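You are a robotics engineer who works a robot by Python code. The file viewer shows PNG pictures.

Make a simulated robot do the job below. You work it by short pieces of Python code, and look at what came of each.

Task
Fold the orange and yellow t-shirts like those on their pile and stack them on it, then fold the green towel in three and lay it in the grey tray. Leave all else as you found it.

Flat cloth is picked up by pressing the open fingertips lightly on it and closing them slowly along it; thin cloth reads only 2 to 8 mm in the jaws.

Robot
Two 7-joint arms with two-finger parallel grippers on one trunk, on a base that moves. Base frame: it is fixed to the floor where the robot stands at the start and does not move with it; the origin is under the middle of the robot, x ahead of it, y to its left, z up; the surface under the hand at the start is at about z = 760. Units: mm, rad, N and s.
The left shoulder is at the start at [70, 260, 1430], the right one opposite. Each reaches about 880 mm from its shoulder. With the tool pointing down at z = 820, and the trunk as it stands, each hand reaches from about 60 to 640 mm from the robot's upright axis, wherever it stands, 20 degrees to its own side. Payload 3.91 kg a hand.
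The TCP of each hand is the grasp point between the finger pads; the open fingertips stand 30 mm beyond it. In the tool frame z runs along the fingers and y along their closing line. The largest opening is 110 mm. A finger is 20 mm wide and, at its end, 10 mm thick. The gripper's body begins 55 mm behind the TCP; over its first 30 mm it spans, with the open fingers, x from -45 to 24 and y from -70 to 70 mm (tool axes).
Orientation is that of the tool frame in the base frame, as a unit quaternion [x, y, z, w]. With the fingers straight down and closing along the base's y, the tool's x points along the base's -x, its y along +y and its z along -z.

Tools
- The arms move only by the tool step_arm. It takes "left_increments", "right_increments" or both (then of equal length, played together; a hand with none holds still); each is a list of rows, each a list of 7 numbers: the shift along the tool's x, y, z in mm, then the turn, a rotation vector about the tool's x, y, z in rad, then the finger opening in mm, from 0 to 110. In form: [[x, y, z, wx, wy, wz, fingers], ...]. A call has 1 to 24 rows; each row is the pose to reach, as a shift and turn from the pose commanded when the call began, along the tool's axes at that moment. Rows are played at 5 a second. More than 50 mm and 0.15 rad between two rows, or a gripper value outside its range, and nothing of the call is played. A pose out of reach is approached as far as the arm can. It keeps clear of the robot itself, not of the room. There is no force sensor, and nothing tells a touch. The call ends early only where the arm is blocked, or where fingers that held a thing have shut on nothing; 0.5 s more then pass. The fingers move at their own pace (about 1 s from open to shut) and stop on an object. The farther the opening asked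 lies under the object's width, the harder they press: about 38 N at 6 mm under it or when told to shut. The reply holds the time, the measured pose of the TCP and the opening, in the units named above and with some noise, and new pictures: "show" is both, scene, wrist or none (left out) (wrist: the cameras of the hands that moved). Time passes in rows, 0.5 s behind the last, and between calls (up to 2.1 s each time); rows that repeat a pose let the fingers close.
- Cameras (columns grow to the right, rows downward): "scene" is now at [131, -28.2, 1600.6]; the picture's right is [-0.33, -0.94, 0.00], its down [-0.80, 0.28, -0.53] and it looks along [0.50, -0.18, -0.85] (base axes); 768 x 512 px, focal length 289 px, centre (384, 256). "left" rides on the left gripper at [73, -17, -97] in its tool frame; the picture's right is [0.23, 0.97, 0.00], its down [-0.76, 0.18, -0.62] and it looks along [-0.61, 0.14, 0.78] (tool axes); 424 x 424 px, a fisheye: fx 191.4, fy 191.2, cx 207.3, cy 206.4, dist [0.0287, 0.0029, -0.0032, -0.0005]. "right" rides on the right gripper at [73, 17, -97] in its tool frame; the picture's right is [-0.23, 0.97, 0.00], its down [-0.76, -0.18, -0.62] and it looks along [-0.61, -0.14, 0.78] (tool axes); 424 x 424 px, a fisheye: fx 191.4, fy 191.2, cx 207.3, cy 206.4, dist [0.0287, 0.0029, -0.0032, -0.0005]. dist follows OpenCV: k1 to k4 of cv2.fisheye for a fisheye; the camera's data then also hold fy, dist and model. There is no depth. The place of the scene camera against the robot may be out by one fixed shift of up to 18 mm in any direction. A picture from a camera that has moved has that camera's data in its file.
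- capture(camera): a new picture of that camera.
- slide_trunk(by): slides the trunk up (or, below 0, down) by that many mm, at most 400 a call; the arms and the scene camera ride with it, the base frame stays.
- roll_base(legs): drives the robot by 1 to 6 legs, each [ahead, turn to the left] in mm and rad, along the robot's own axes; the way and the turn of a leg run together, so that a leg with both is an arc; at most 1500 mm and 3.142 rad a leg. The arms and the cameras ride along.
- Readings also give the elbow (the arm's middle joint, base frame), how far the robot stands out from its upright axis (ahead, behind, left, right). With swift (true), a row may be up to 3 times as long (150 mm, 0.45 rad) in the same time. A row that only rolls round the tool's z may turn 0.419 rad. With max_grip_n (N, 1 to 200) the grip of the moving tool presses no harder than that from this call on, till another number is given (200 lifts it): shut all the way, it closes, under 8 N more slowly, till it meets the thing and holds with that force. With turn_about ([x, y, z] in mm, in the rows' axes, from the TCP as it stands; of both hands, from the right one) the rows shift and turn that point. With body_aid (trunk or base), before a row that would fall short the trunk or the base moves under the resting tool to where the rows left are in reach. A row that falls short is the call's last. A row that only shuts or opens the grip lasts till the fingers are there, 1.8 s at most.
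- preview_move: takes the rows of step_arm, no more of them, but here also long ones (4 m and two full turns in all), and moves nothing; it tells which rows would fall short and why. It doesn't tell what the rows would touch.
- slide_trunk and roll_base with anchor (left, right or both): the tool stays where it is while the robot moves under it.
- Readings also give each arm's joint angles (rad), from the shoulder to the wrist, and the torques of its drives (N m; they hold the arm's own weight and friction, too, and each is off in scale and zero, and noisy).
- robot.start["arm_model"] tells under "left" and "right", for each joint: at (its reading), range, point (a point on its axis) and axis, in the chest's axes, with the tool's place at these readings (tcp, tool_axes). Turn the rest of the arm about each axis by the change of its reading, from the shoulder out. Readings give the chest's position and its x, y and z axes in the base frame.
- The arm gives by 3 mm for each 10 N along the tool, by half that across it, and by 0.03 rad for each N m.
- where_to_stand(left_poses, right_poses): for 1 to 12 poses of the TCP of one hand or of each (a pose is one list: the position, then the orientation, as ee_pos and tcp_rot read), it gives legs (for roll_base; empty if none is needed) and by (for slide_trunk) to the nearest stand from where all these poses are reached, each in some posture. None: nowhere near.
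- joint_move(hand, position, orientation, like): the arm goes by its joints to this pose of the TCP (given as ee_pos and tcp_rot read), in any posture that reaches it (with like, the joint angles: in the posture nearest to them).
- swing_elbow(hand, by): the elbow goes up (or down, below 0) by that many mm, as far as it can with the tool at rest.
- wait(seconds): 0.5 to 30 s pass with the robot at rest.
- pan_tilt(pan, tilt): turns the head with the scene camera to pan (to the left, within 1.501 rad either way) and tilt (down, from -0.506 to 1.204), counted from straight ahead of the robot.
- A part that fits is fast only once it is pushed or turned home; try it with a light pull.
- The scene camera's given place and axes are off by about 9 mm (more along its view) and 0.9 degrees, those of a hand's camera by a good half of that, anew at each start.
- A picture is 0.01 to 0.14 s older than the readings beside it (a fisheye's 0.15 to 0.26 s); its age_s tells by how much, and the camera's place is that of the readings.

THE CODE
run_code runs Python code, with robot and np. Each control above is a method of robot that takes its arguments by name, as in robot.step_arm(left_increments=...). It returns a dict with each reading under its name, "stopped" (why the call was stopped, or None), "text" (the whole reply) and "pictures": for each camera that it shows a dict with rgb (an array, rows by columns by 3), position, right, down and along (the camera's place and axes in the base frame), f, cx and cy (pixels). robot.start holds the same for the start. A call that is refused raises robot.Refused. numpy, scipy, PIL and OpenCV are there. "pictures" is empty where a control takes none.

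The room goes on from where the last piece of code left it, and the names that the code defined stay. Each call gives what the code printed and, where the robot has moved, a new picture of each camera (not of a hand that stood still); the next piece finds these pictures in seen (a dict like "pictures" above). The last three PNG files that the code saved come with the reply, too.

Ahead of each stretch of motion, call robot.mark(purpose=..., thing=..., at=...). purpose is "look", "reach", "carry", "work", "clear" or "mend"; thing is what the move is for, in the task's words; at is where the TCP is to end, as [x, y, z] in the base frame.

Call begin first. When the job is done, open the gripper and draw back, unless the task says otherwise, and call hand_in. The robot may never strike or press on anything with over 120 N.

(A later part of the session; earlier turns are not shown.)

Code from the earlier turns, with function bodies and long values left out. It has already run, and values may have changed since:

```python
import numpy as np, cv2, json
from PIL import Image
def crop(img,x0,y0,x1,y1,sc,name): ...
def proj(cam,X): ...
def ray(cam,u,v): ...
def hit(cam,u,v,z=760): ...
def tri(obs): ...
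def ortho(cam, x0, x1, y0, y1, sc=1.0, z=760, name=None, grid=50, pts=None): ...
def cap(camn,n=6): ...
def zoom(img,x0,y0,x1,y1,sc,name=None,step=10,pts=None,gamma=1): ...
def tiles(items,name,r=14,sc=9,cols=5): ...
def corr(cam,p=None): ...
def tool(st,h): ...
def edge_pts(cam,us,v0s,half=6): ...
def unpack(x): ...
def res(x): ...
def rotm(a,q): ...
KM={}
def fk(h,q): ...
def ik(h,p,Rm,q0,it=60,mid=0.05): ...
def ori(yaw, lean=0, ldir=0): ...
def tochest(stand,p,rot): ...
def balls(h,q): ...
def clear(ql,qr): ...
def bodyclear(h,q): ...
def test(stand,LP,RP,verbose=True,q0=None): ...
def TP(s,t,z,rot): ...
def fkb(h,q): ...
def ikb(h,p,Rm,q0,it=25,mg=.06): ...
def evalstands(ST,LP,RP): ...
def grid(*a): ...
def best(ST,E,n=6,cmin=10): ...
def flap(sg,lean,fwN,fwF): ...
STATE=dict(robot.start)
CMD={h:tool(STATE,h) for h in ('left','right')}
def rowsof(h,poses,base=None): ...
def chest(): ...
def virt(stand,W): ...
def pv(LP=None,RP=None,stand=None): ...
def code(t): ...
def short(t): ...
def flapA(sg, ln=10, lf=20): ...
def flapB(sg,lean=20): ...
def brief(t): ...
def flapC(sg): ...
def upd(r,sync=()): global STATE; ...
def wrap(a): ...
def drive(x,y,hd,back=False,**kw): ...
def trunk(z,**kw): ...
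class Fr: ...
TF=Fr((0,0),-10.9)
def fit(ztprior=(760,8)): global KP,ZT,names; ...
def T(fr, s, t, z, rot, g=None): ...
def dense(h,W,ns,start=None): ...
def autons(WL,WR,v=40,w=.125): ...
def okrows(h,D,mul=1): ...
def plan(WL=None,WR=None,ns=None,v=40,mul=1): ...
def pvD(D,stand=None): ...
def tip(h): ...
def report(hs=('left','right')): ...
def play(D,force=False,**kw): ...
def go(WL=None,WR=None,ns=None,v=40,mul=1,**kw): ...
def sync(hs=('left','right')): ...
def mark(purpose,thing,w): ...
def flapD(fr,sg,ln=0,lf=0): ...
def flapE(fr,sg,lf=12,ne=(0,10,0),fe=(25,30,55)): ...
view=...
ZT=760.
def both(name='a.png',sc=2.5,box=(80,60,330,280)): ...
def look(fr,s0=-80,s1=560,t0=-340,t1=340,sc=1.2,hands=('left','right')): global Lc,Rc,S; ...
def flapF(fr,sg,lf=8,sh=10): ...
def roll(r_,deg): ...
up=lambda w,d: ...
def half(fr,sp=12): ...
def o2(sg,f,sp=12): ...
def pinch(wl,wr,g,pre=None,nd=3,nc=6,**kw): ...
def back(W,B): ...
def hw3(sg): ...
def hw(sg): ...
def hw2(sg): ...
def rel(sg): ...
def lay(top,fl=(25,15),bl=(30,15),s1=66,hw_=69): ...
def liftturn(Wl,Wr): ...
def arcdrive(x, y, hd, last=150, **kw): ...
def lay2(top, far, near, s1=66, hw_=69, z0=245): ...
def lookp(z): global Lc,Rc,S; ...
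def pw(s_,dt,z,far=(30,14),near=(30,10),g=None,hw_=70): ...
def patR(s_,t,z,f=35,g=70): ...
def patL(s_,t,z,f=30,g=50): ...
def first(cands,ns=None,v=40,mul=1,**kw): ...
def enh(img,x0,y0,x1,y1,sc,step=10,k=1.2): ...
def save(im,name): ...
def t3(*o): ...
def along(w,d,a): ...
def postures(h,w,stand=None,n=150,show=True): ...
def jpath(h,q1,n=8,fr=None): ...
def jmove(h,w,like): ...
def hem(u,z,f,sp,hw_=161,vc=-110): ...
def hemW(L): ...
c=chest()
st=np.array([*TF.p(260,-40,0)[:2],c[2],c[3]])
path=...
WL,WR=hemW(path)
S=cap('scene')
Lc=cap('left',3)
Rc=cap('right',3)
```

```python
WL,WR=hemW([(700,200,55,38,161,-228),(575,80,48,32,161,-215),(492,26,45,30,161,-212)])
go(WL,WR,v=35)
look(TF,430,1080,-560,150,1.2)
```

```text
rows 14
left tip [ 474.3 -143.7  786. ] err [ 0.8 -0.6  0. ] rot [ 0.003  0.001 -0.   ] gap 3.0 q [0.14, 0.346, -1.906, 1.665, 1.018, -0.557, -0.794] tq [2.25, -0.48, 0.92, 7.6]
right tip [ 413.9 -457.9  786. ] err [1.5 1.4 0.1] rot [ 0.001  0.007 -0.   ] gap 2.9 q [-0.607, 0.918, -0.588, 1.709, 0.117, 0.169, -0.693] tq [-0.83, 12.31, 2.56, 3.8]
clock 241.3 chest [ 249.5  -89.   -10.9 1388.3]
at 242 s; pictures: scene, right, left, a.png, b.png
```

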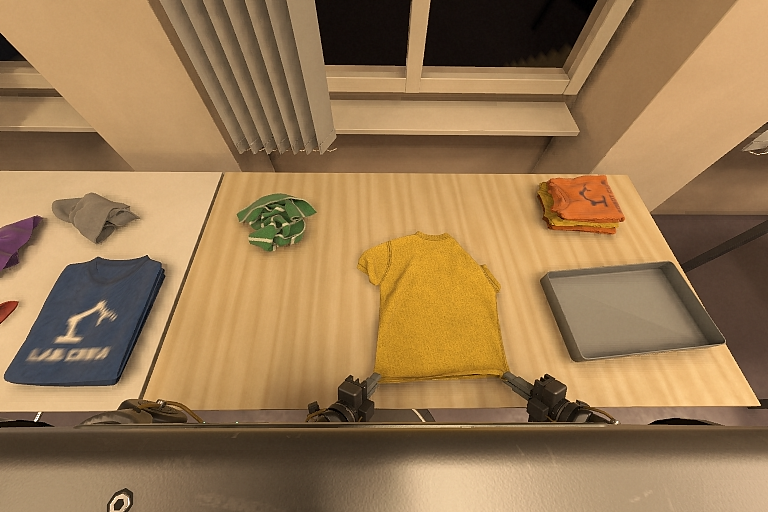

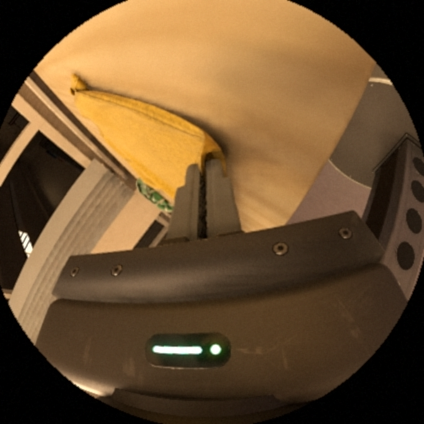

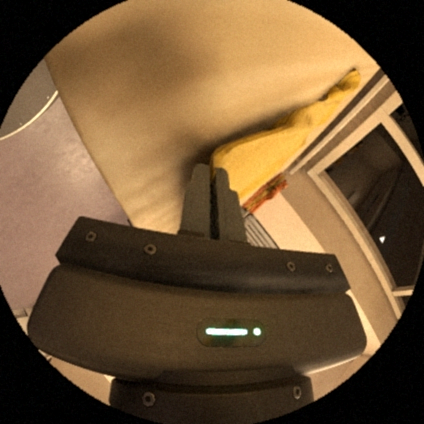

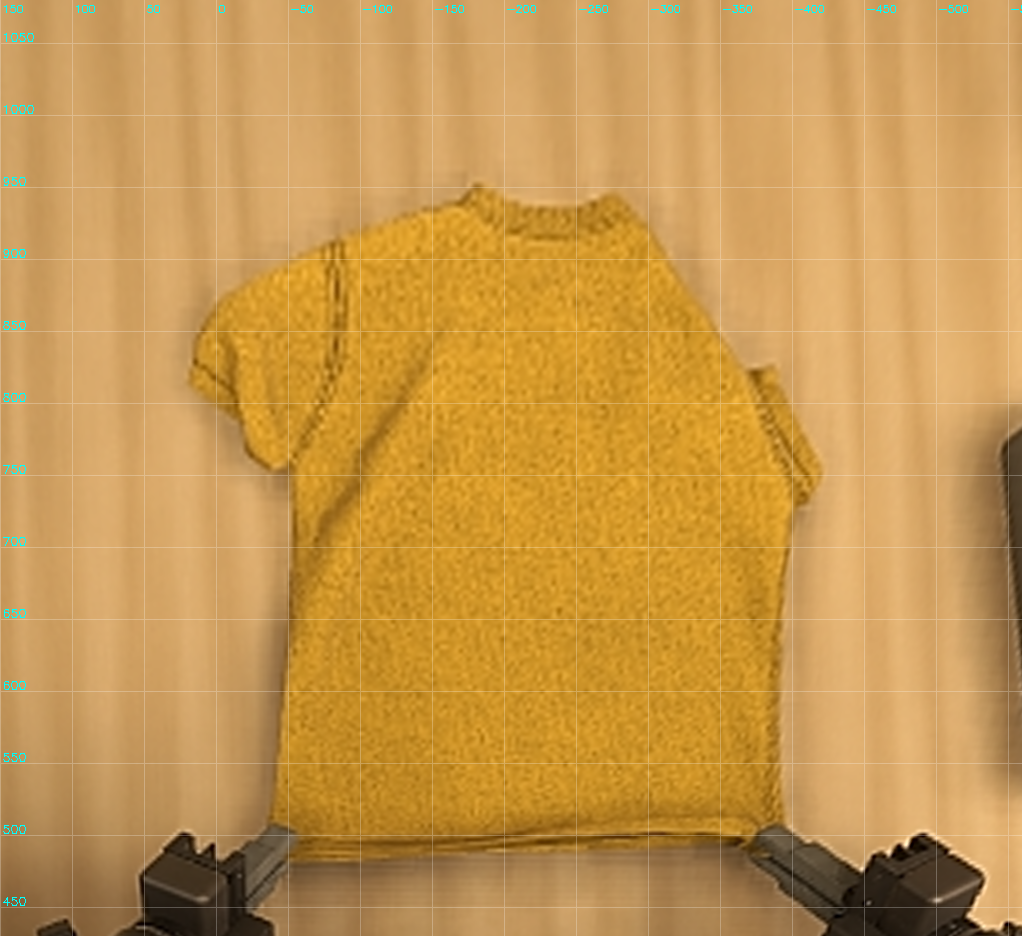

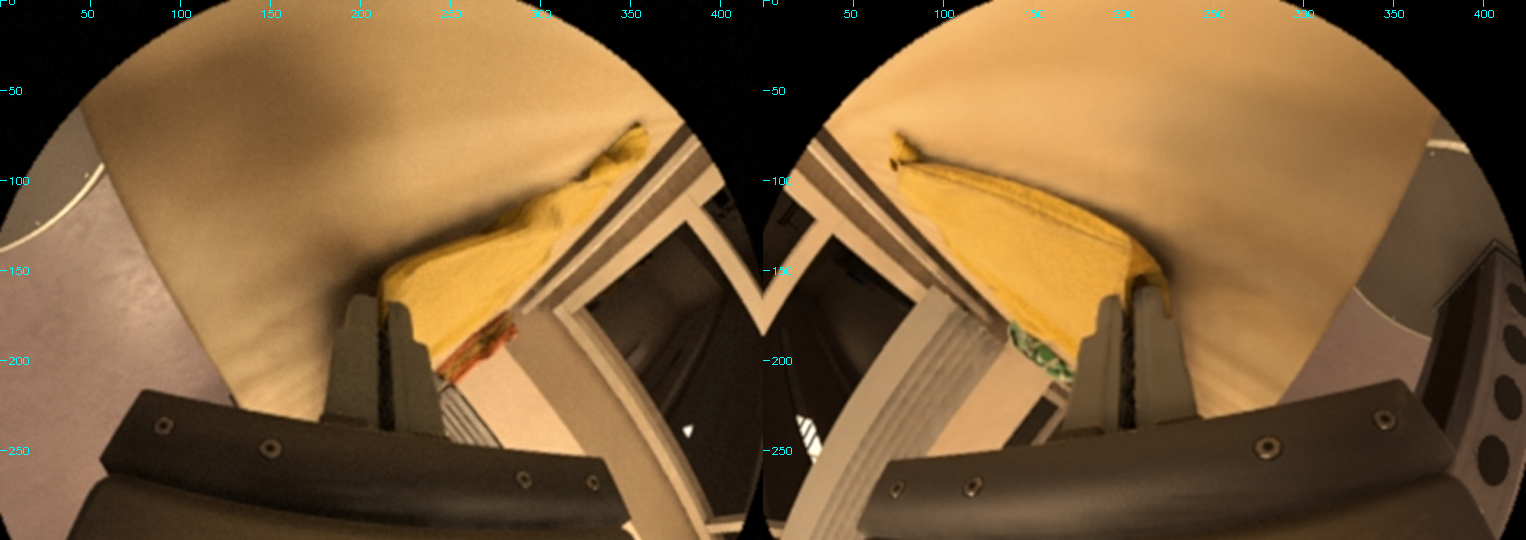

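```python
def back(w,d,g=None): 
    o=(w[0]-d*w[1].apply([0,0,1]),w[1]);return o if g is None else (*o,g)
h0=hem(490,20,45,30,165,-212)
WL=[(*h0[0],20),back(h0[0],35,22),T(TF,560,0,110,ori(-25,12,0),32),T(TF,770,15,110,ori(35,8,30),32)]
WR=[(*h0[1],20),back(h0[1],35,22),T(TF,560,-420,110,ori(25,12,0),32),T(TF,740,-420,110,ori(-25,8,-30),32)]
D=plan(WL,WR,ns=[2,2,1,1]);print(pvD(D))
```

```text
left hand would fall short: row 12, 13, 14, 15, 16, 17, 18, 19, 20, 21, 22, 23 (row 12: the arm would meet the robot's body; short by 10.0 mm and 0.087 rad; another posture of the arm reaches the last pose; with body_aid the robot looks for a place from which the rows are in reach)
at 242 s; pictures: scene
```

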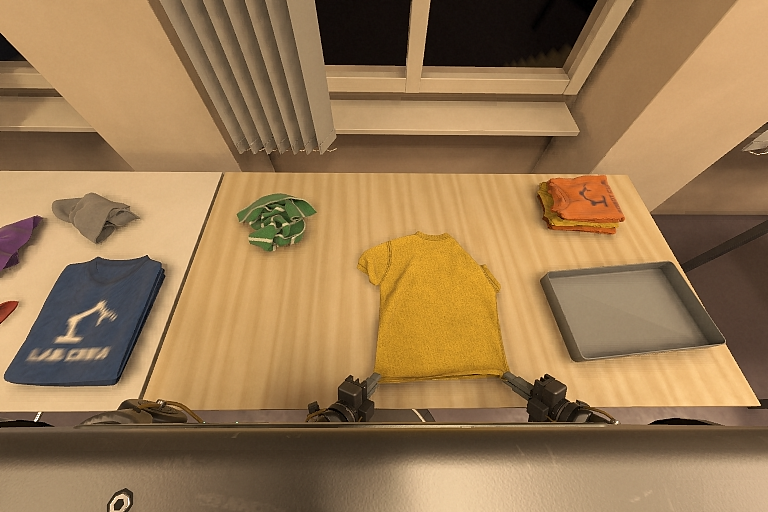

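```python
WL=[(*h0[0],20),back(h0[0],35,22),T(TF,520,60,110,ori(-35,20,-20),32),T(TF,700,190,130,ori(20,10,10),32)]
WR=[(*h0[1],20),back(h0[1],35,22),T(TF,520,-390,110,ori(40,20,20),32),T(TF,700,-250,130,ori(-15,10,-10),32)]
D=plan(WL,WR,ns=[2,2,1,1]);t=pvD(D);print(t)
if 'every row' in t:
    mark('clear','yellow t-shirt',WL[-1]);play(D)
    look(TF,430,1080,-560,150,1.2)
```

```text
left hand would fall short: row 14, 15, 16, 17, 18, 19, 20, 21, 22 (row 14: the arm would meet the robot's body; short by 15.0 mm and 0.122 rad; another posture of the arm reaches the last pose; with body_aid the robot looks for a place from which the rows are in reach)
right hand would fall short: row 22 (row 22: joint 5, 7 at its end (1 is at the shoulder); short by 20.0 mm and 0.07 rad; another posture of the arm reaches the last pose; with body_aid the robot looks for a place from which the rows are in reach)
at 242 s; pictures: scene
```

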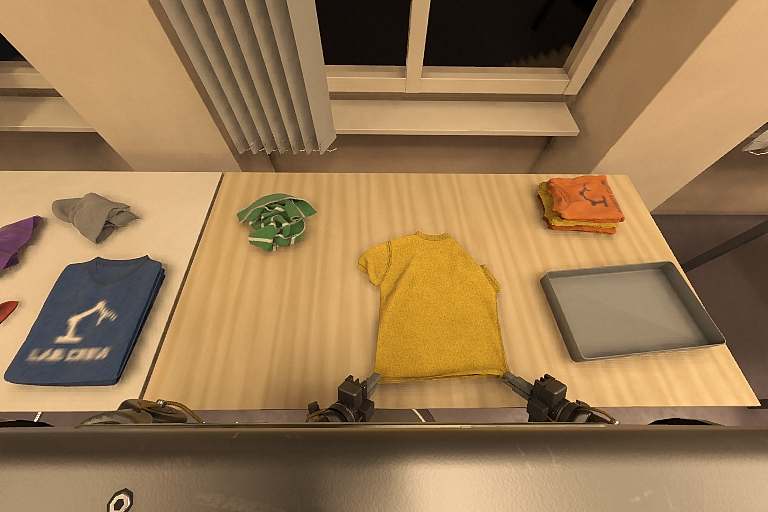

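```python
C=[]
for ln,z,u in ((22,100,700),(30,100,700),(30,100,660)):
    C.append(([(*h0[0],20),back(h0[0],35,22),T(TF,530,60,90,ori(-40,30,-15),32),T(TF,u,190,z,ori(10,ln,5),32)],
              [(*h0[1],20),back(h0[1],35,22),T(TF,530,-390,90,ori(40,30,15),32),T(TF,u,-250,z,ori(-10,ln,-5),32)]))
for WL,WR in C: print(pvD(plan(WL,WR,ns=[2,2,1,1])))
postures('left',C[0][0][-1]);postures('right',C[0][1][-1])
print(STATE['left_elbow'] if 'left_elbow' in STATE else [k for k in STATE])
```

```text
left hand would fall short: row 19, 20 (row 19: the arm would meet the robot's body; short by 26.0 mm and 0.087 rad; another posture of the arm reaches the last pose; with body_aid the robot looks for a place from which the rows are in reach)
every row is in reach
every row is in reach
    [ 0.78  0.66 -1.41  1.92 -1.19 -1.04  2.72] elbow [ 297.  468. -222.]
    [-0.02  0.2  -0.53  1.94  0.94 -1.48 -0.21] elbow [  90.  318. -375.]
    [-0.07  0.2  -0.4   1.97  0.41 -1.48  0.2 ] elbow [  71.  323. -374.]
    [-0.09  0.18 -0.27  1.98 -0.05 -1.48  0.54] elbow [  65.  321. -375.]
    [-0.08  0.16 -0.15  1.97 -0.51 -1.48  0.88] elbow [  71.  316. -375.]
    [ 0.79  0.6  -1.41  1.9  -1.27 -1.06  2.8 ] elbow [ 308. -448. -229.]
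    [ 0.03  0.25 -0.66  1.93  0.93 -1.5  -0.06] elbow [ 105. -334. -371.]
    [-0.03  0.25 -0.51  1.96  0.39 -1.49  0.35] elbow [  85. -338. -371.]
    [-0.05  0.23 -0.37  1.97 -0.08 -1.49  0.68] elbow [  79. -334. -372.]
    [-0.04  0.2  -0.25  1.96 -0.54 -1.49  1.01] elbow [  84. -326. -374.]
[426.0, 245.0, 1025.0]
at 242 s; pictures: scene
```

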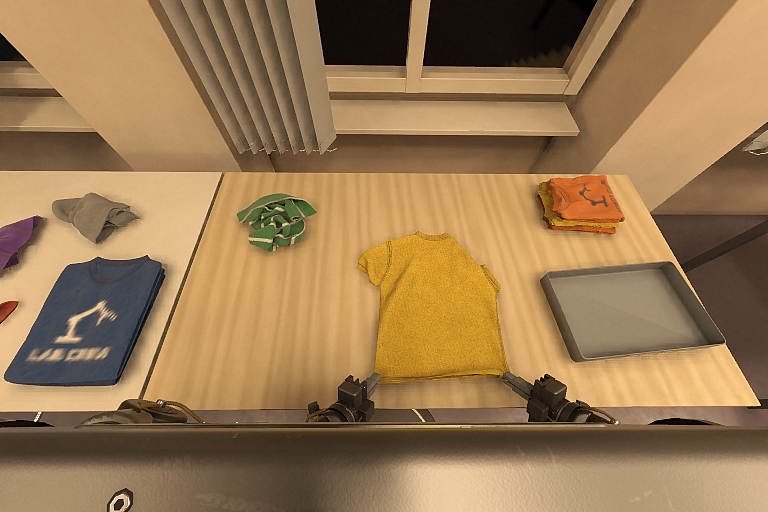

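```python
print(KM['left']['lo'],KM['left']['hi'])
WL,WR=C[1];mark('clear','yellow t-shirt',WL[-1]);go(WL,WR,ns=[2,2,1,1])
look(TF,430,1080,-560,150,1.2)
```

```text
[-1.15192 -0.40143 -2.56563  0.03491 -1.46608 -2.00713 -3.00197] [2.96706 2.56563 2.56563 2.51327 1.46608 2.00713 3.00197]
rows 20
left tip [723.8  55.3 859.4] err [ 0.6  1.2 -0.5] rot [-0.     0.006 -0.001] gap 31.3 q [-0.143, 0.105, -0.386, 1.981, 0.723, -1.272, -0.166] tq [5.81, 0.31, 0.77, 8.7]
right tip [ 640.9 -377.1  859.6] err [ 0.9  0.7 -0.4] rot [-0.     0.003  0.   ] gap 31.9 q [0.042, 0.468, -0.782, 1.986, 0.318, -1.353, 0.737] tq [8.69, 3.21, 3.12, 6.85]
clock 246.7 chest [ 249.1  -88.1  -10.9 1388. ]
at 247 s; pictures: scene, right, left, a.png, b.png
```

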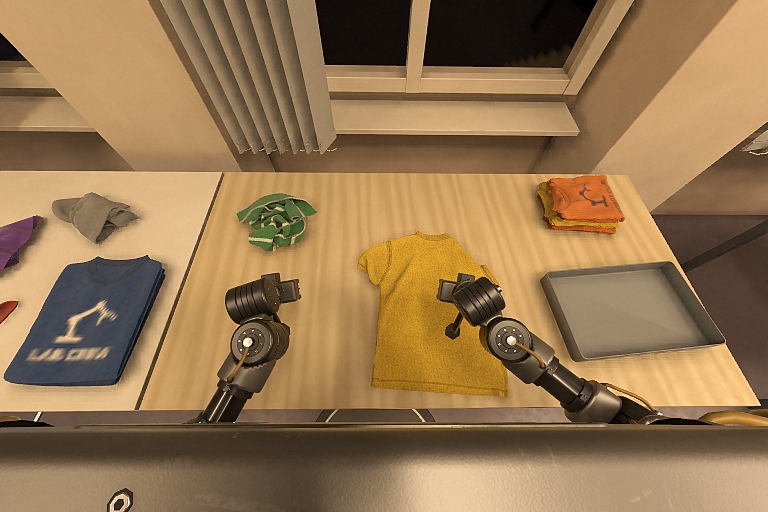

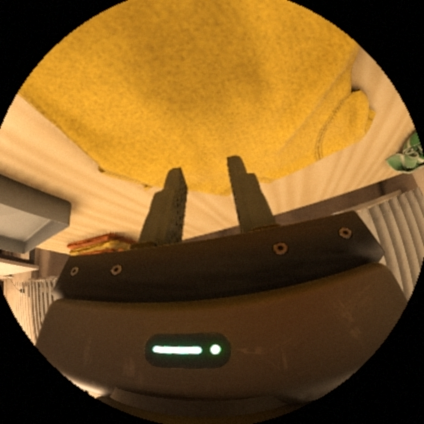

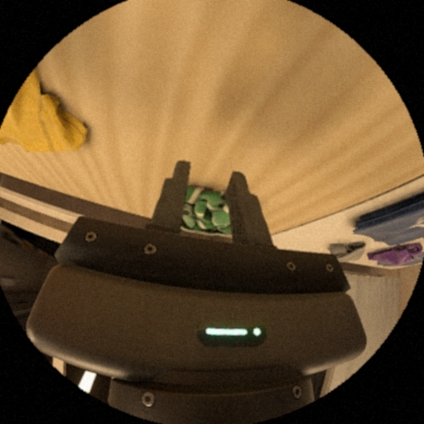

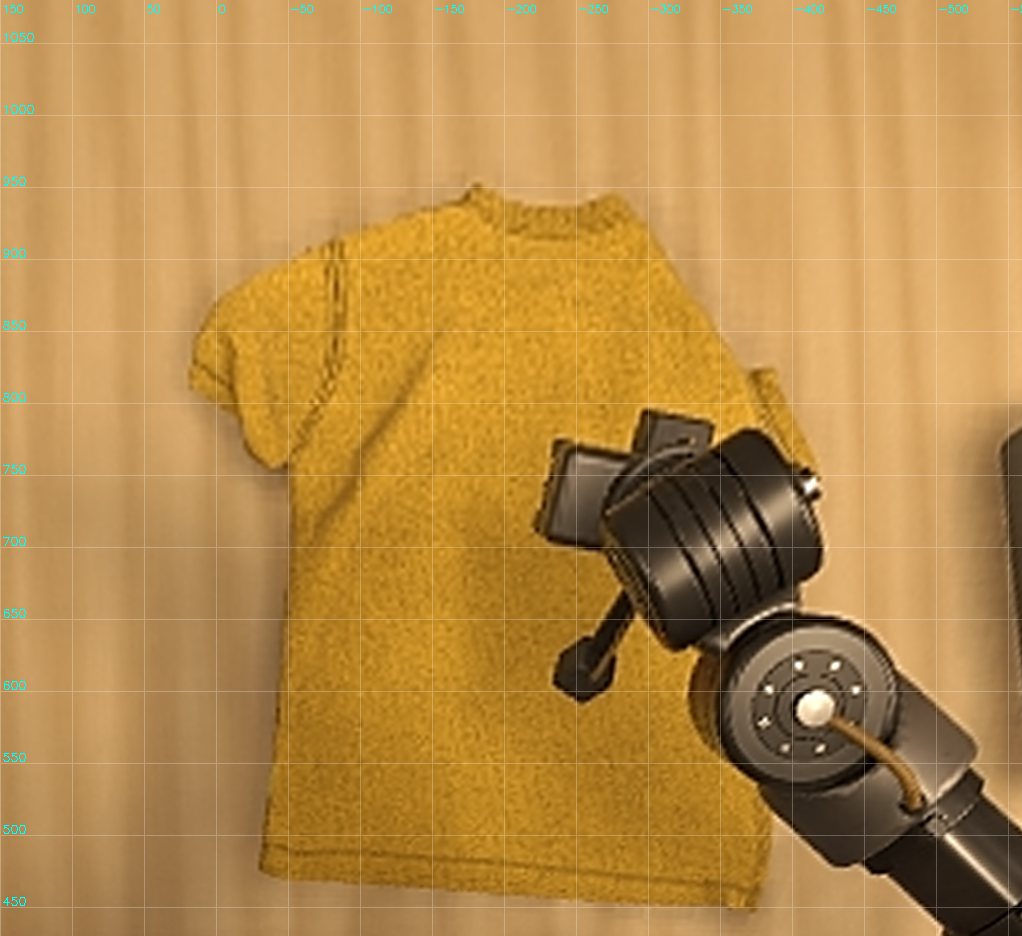

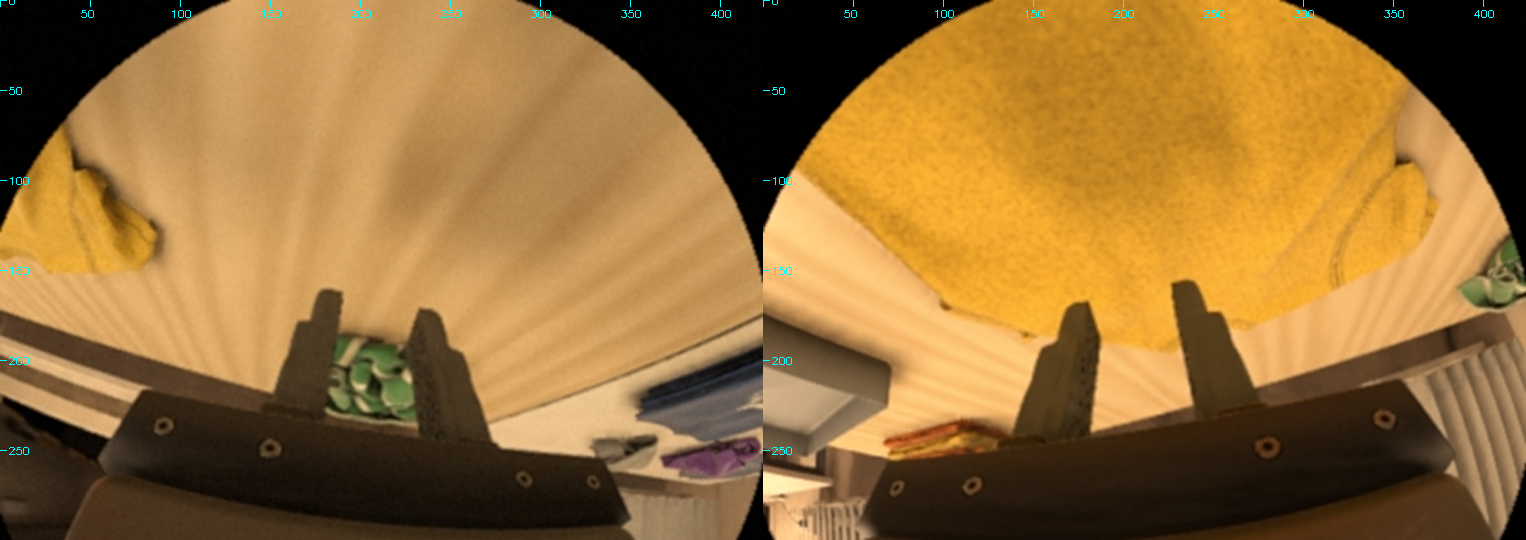

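```python
C=[([T(TF,790,25,70,ori(y1,ln,ld),32)],[T(TF,775,-425,70,ori(y2,ln,-20),32)]) for ln in (15,20,25) for y1,ld,y2 in ((35,0,25),)]
for WL,WR in C: print(pvD(plan(WL,WR)))
mark('reach','yellow t-shirt sleeves',C[0][1][-1])
first(C)
look(TF,650,1000,-560,150,1.4)
save([enh(Lc['rgb'],80,20,330,220,3,step=20),enh(Rc['rgb'],80,20,330,220,3,step=20)],'b.png')
```

```text
every row is in reach
every row is in reach
every row is in reach
candidate 0
rows 6
left tip [ 780.9 -124.9  828.7] err [ 0.4 -0.1 -1.3] rot [0.003 0.001 0.002] gap 31.3 q [0.3, -0.105, -0.611, 1.37, 0.555, -1.447, 0.675] tq [14.12, -6.78, 1.25, 8.24]
right tip [ 682.1 -564.   828. ] err [ 1.5 -0.1 -2. ] rot [0.    0.002 0.001] gap 31.9 q [0.18, 0.138, 0.283, 1.525, -0.609, -1.459, -0.115] tq [13.41, 5.13, 0.84, 7.34]
clock 249.8 chest [ 248.3  -88.1  -10.9 1387.7]
at 250 s; pictures: scene, right, left, a.png, b.png
```

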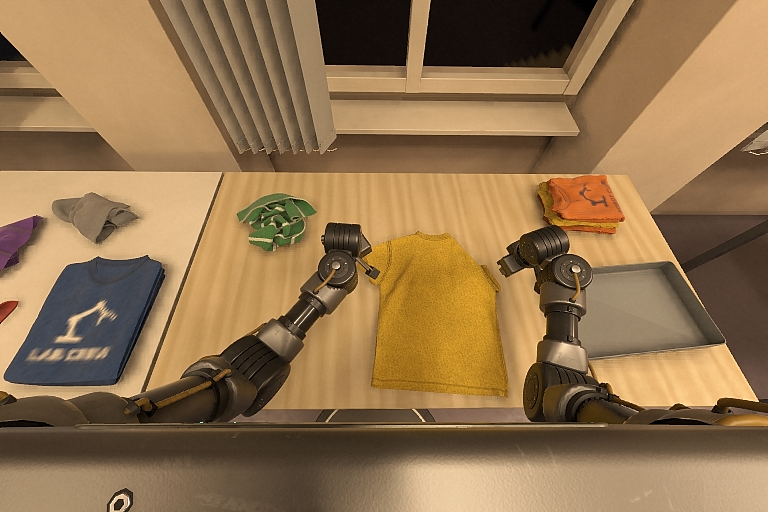

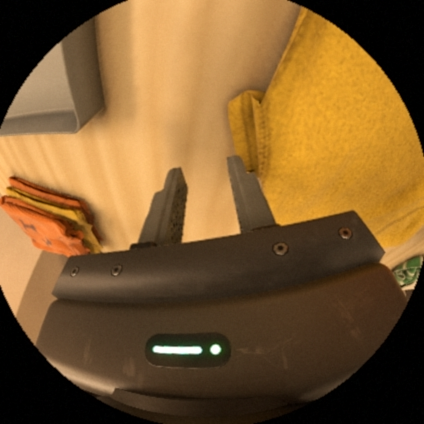

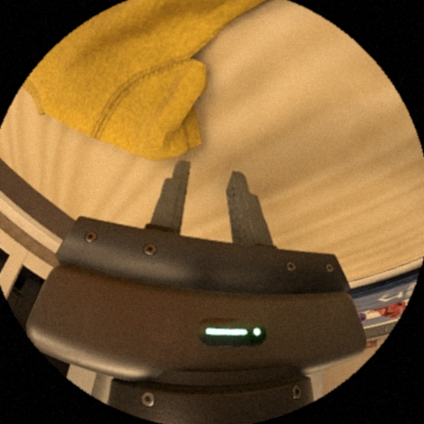

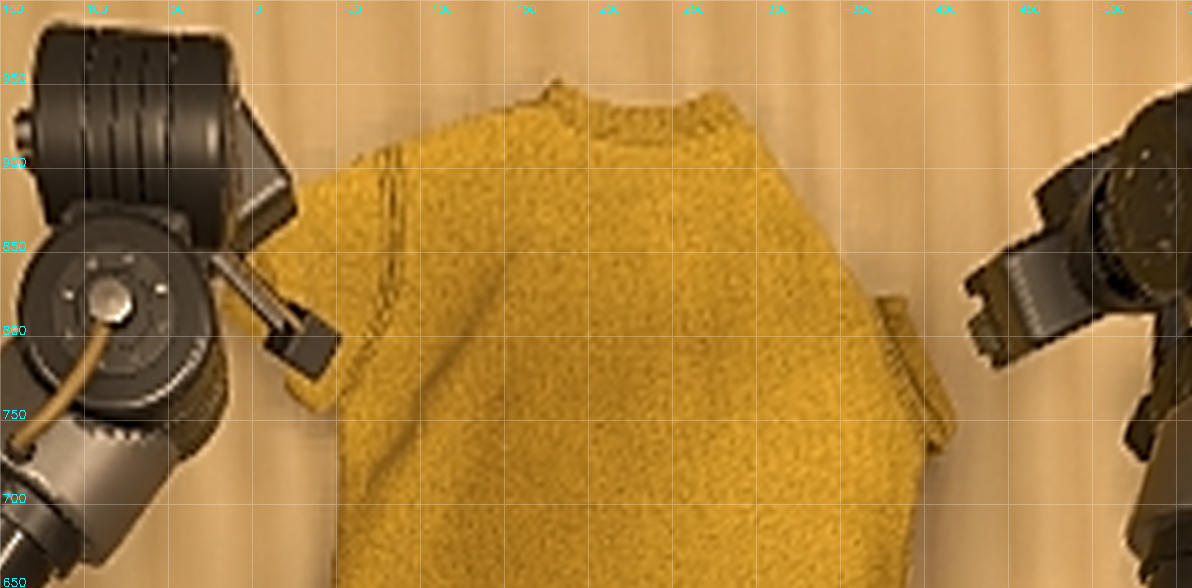

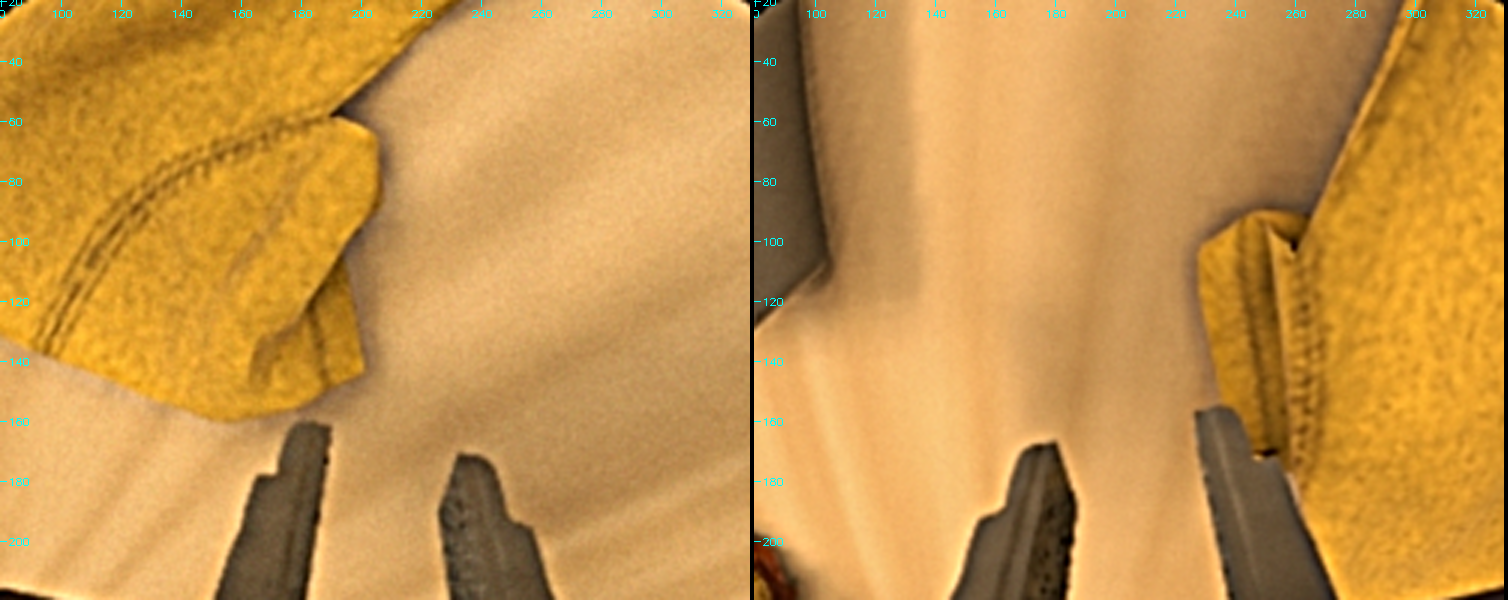

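```python
view(TF,Lc,700,940,-120,100,3.2,'a.png',z=ZT+4,grid=20)
view(TF,Rc,680,920,-500,-280,3.2,'b.png',z=ZT+4,grid=20)
save([np.array(Image.open('a.png').convert('RGB')),np.array(Image.open('b.png').convert('RGB'))],'a.png')
import os;os.remove('b.png')
```

```text
at 250 s; pictures: a.png
```

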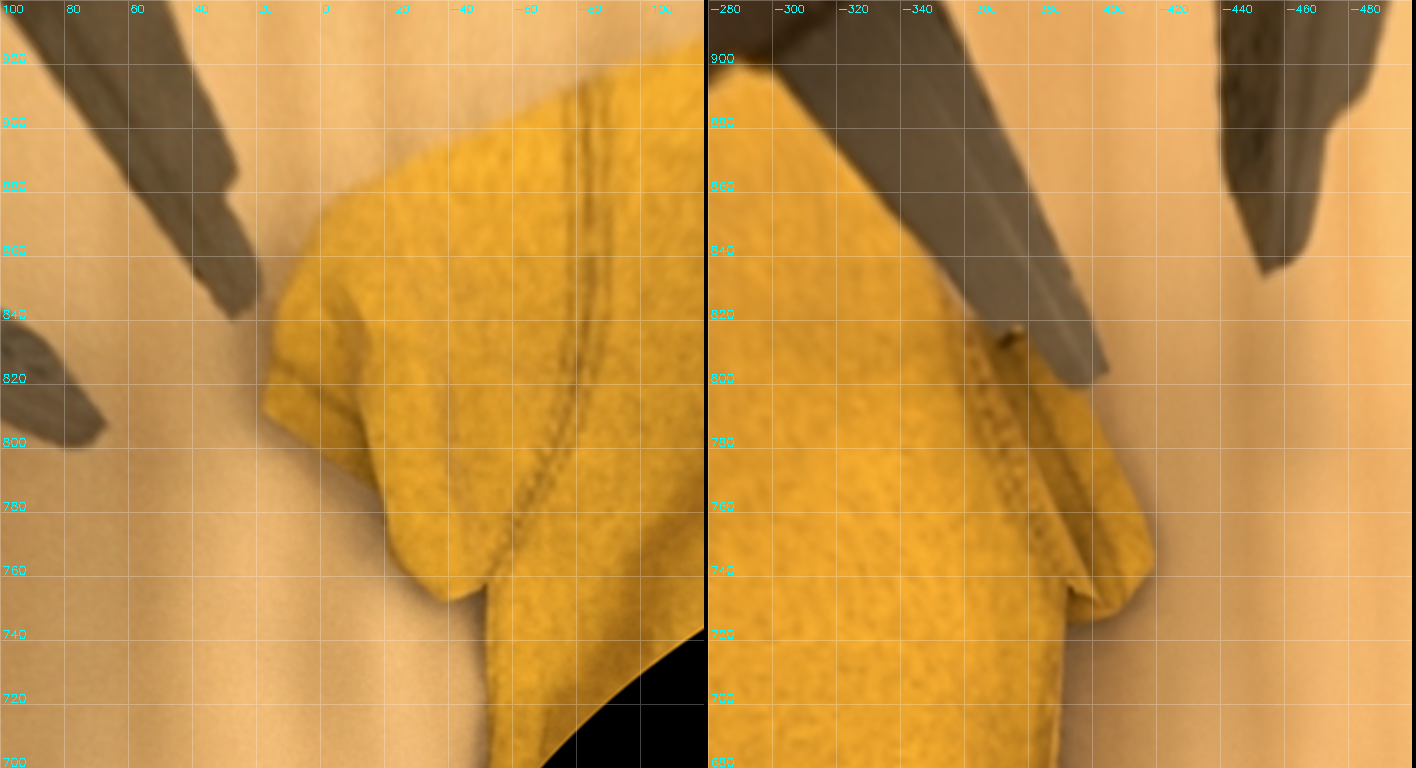

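```python
zp=2.8
L1=[T(TF,817,2,22,ori(25,12,0),0),T(TF,817,2,zp,ori(25,12,0),0)]
R1=[T(TF,801,-389,22,ori(29,12,0),0),T(TF,801,-389,zp,ori(29,12,0),0)]
L2=[T(TF,828,10,zp,ori(18,12,0),0),T(TF,842,24,zp,ori(8,12,0),0),T(TF,848,42,zp,ori(0,12,0),0)]
R2=[T(TF,818,-420,zp,ori(15,12,-10),0),T(TF,824,-452,zp,ori(-3,12,-20),0),T(TF,814,-481,zp,ori(-20,12,-25),0)]
print(pvD(plan(L1+L2,R1+R2,ns=[3,2,2,2,2])))
if go(L1,R1,ns=[4,2]):
    Lc,Rc=both('b.png')
```

```text
every row is in reach
rows 6
left tip [ 803.1 -152.6  764.3] err [ 0.4 -0.1  1.5] rot [-0.001 -0.003 -0.002] gap 0.0 q [0.429, -0.159, -0.525, 0.949, 0.073, -1.216, 0.911] tq [12.84, -5.57, 0.21, 6.34]
right tip [ 714.5 -533.   763.9] err [1.4 0.5 1.1] rot [ 0.    -0.002 -0.005] gap 0.0 q [0.274, 0.173, 0.126, 1.192, -0.518, -1.237, -0.147] tq [11.97, 4.82, 0.41, 4.92]
clock 252.1 chest [ 246.8  -87.5  -10.9 1388.4]
at 252 s; pictures: scene, right, left, b.png
```

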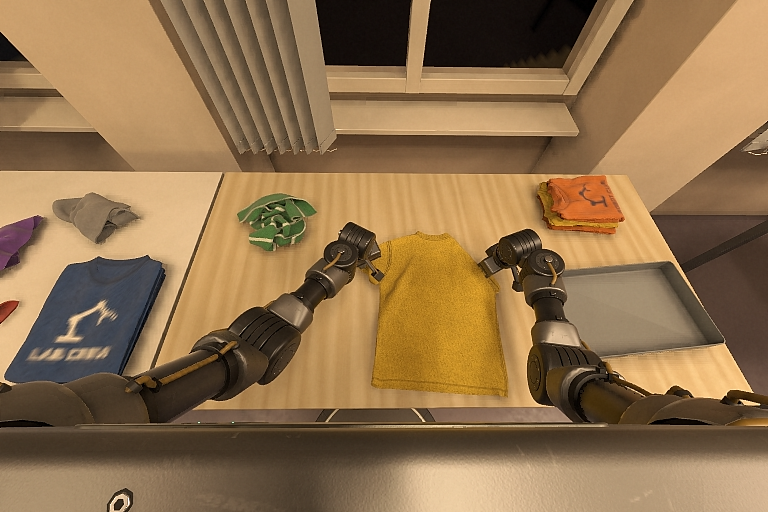

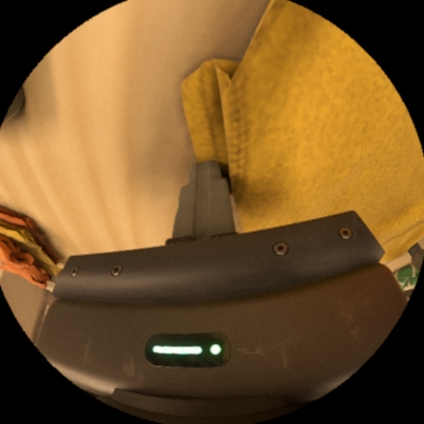

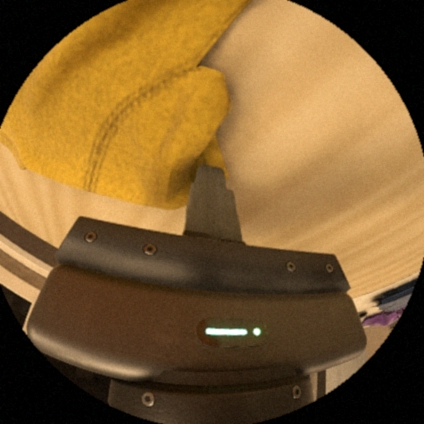

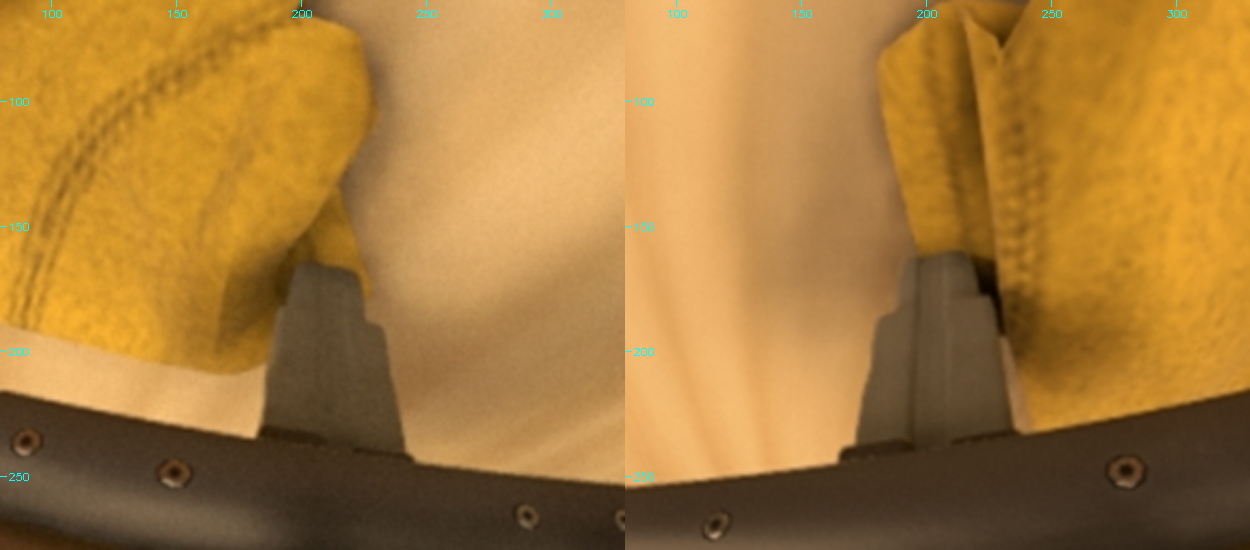

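```python
mark('work','yellow t-shirt sleeves',R2[-1])
go(L2,R2,ns=[2,2,2])
look(TF,650,1000,-560,150,1.4)
```

```text
rows 8
left tip [ 840.9 -120.4  764.2] err [ 0.2 -1.1  1.4] rot [-0.006 -0.001  0.   ] gap 0.0 q [0.513, -0.084, -0.489, 0.866, -0.187, -1.166, 0.665] tq [14.94, -1.81, 1.03, 5.92]
right tip [ 710.9 -625.3  763.6] err [2.4 0.8 0.8] rot [ 0.004 -0.003  0.005] gap 0.0 q [0.349, 0.176, 0.265, 1.058, -0.136, -1.23, 0.176] tq [13.07, 6.98, 0.6, 5.23]
clock 254.0 chest [ 247.2  -88.1  -10.9 1388.1]
at 254 s; pictures: scene, right, left, a.png, b.png
```

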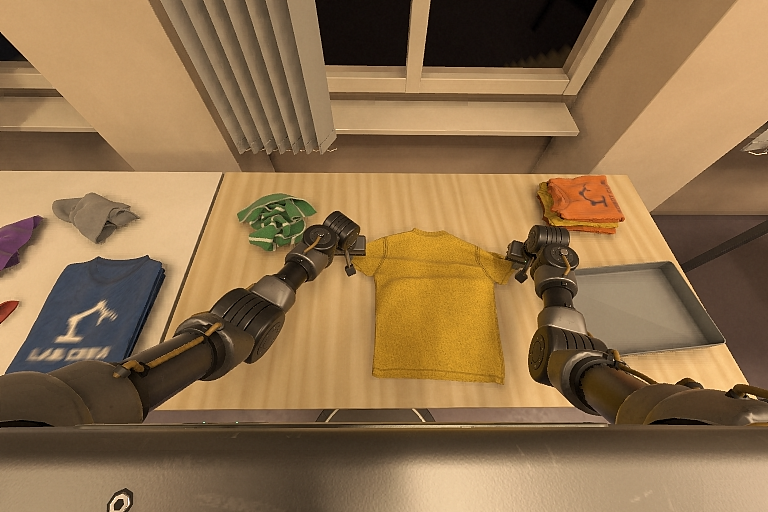

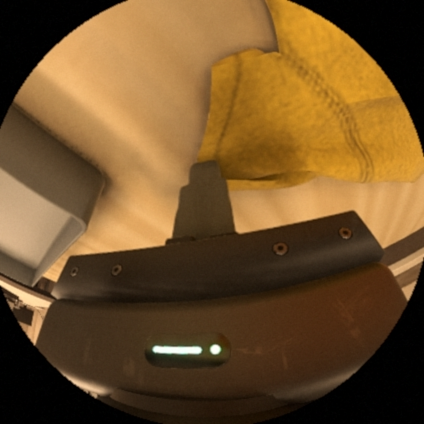

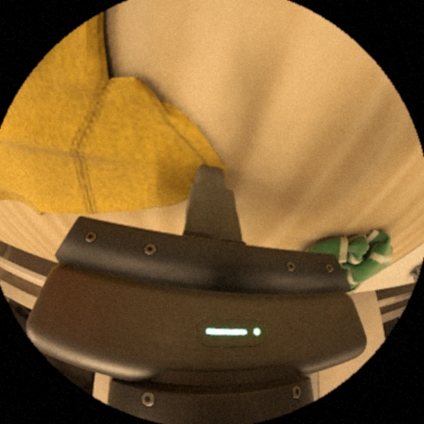

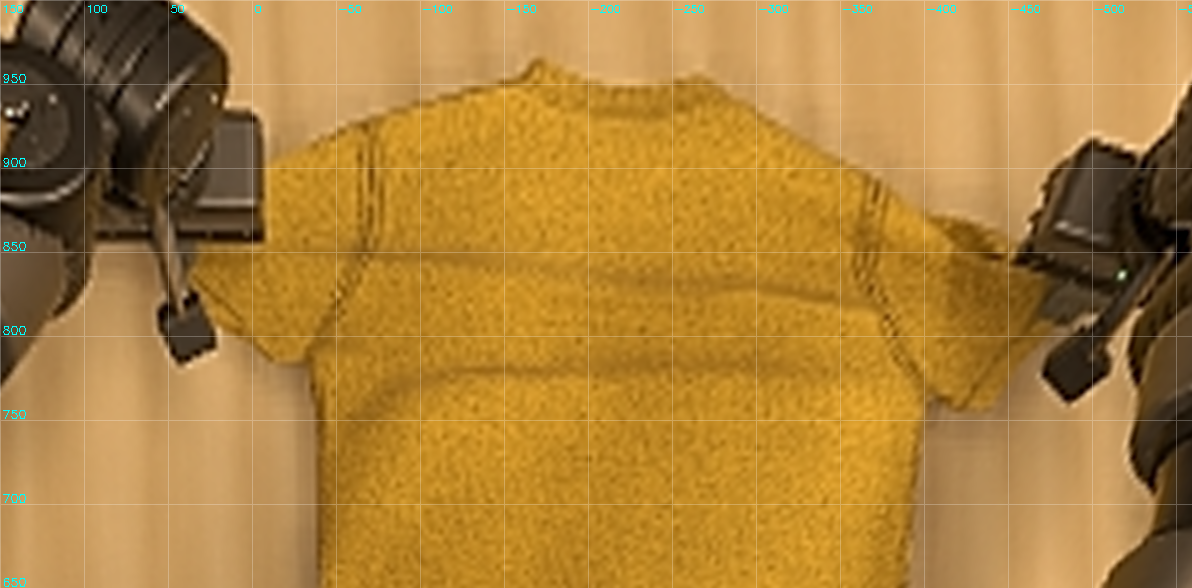

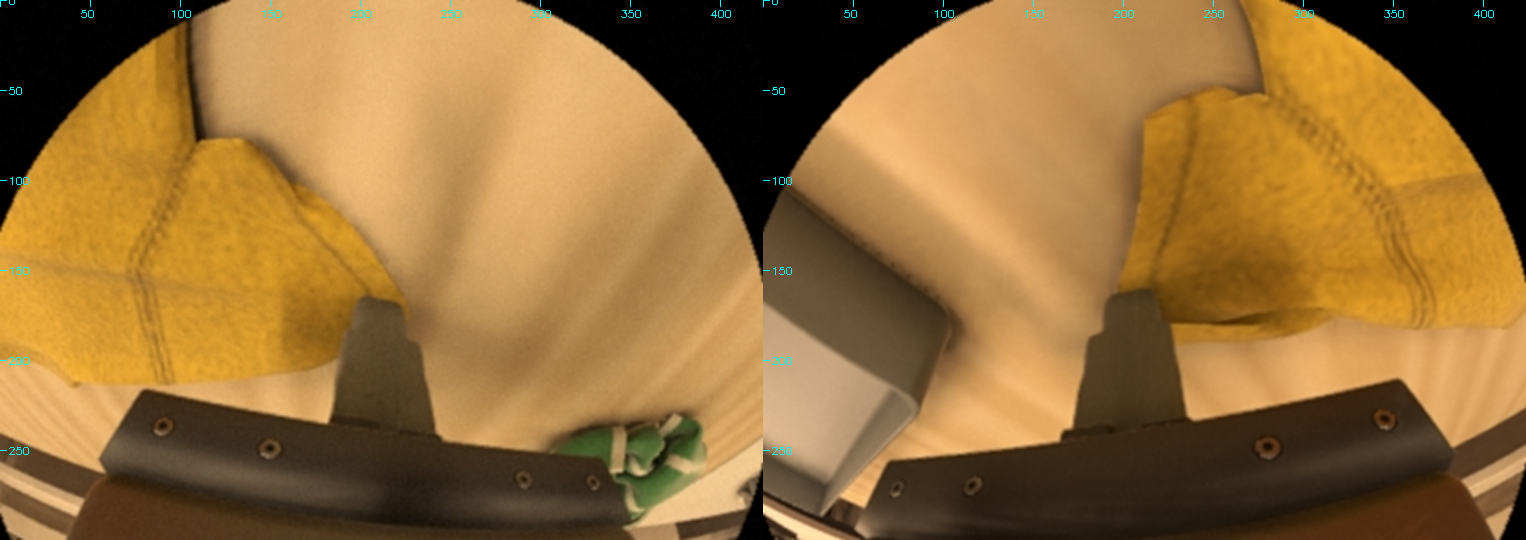

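```python
c=chest();BF=Fr(c[:2],c[2])
WL=[up((*CMD['left'],0),25),T(BF,590,110,75,ori(2,14,2),32)]
WR=[up((*CMD['right'],0),25),T(BF,480,-300,85,ori(5,15,0),32),T(BF,330,-40,70,ori(33,8,10),32)]
WL.insert(1,T(BF,590,100,60,ori(0,13,0),20))
print(pvD(plan(WL,WR)))
S=cap('scene');view(TF,S,430,1030,-560,150,1.6,'a.png')
```

```text
every row is in reach
at 254 s; pictures: scene, a.png
```

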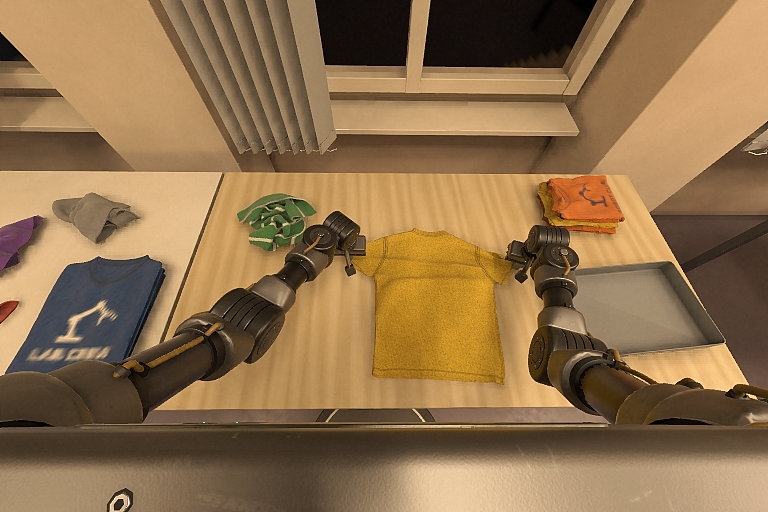

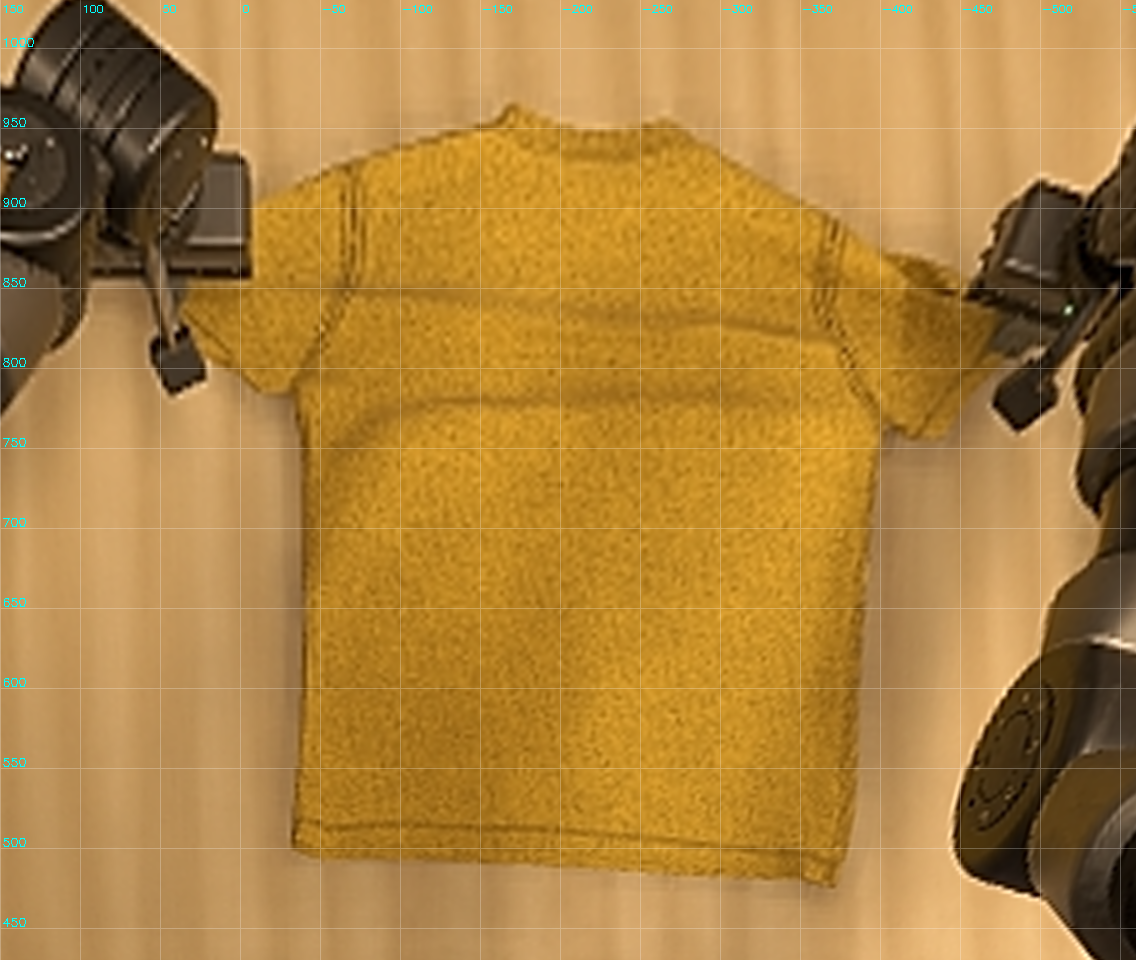

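```python
YF=Fr(TF.p(487,-203,0)[:2],TF.a-2.5)
mark('clear','yellow t-shirt',WR[-1]);go(WL,WR)
st=YF.p(-230,0,0)
mark('reach','yellow t-shirt',YF.p(22,-165,830))
drive(st[0],st[1],YF.a-33)
look(YF,-60,540,-340,340,1.3)
```

```text
rows 14
left tip [847.3 -90.9 834.1] err [ 0.   0.9 -0.9] rot [-0.003  0.003 -0.002] gap 32.2 q [0.429, -0.031, -0.384, 1.239, -0.248, -1.421, 0.661] tq [16.81, -2.77, 0.66, 8.3]
right tip [ 564.6 -189.   829.8] err [ 1.1  0.8 -0.2] rot [ 0.     0.005 -0.005] gap 32.0 q [-0.035, 0.026, -0.639, 1.848, -0.489, -1.698, 0.55] tq [7.84, -5.07, 0.03, 6.84]
clock 258.1 chest [ 248.4  -88.7  -10.9 1388. ]
[[0.0, -1.5933979638037714], [152.87855133794, 0.0], [0.0, 0.9739198566258189]] -> [ 213.9 -240.3  -46.5 1388. ]
at 267 s; pictures: scene, right, left, a.png, b.png
```

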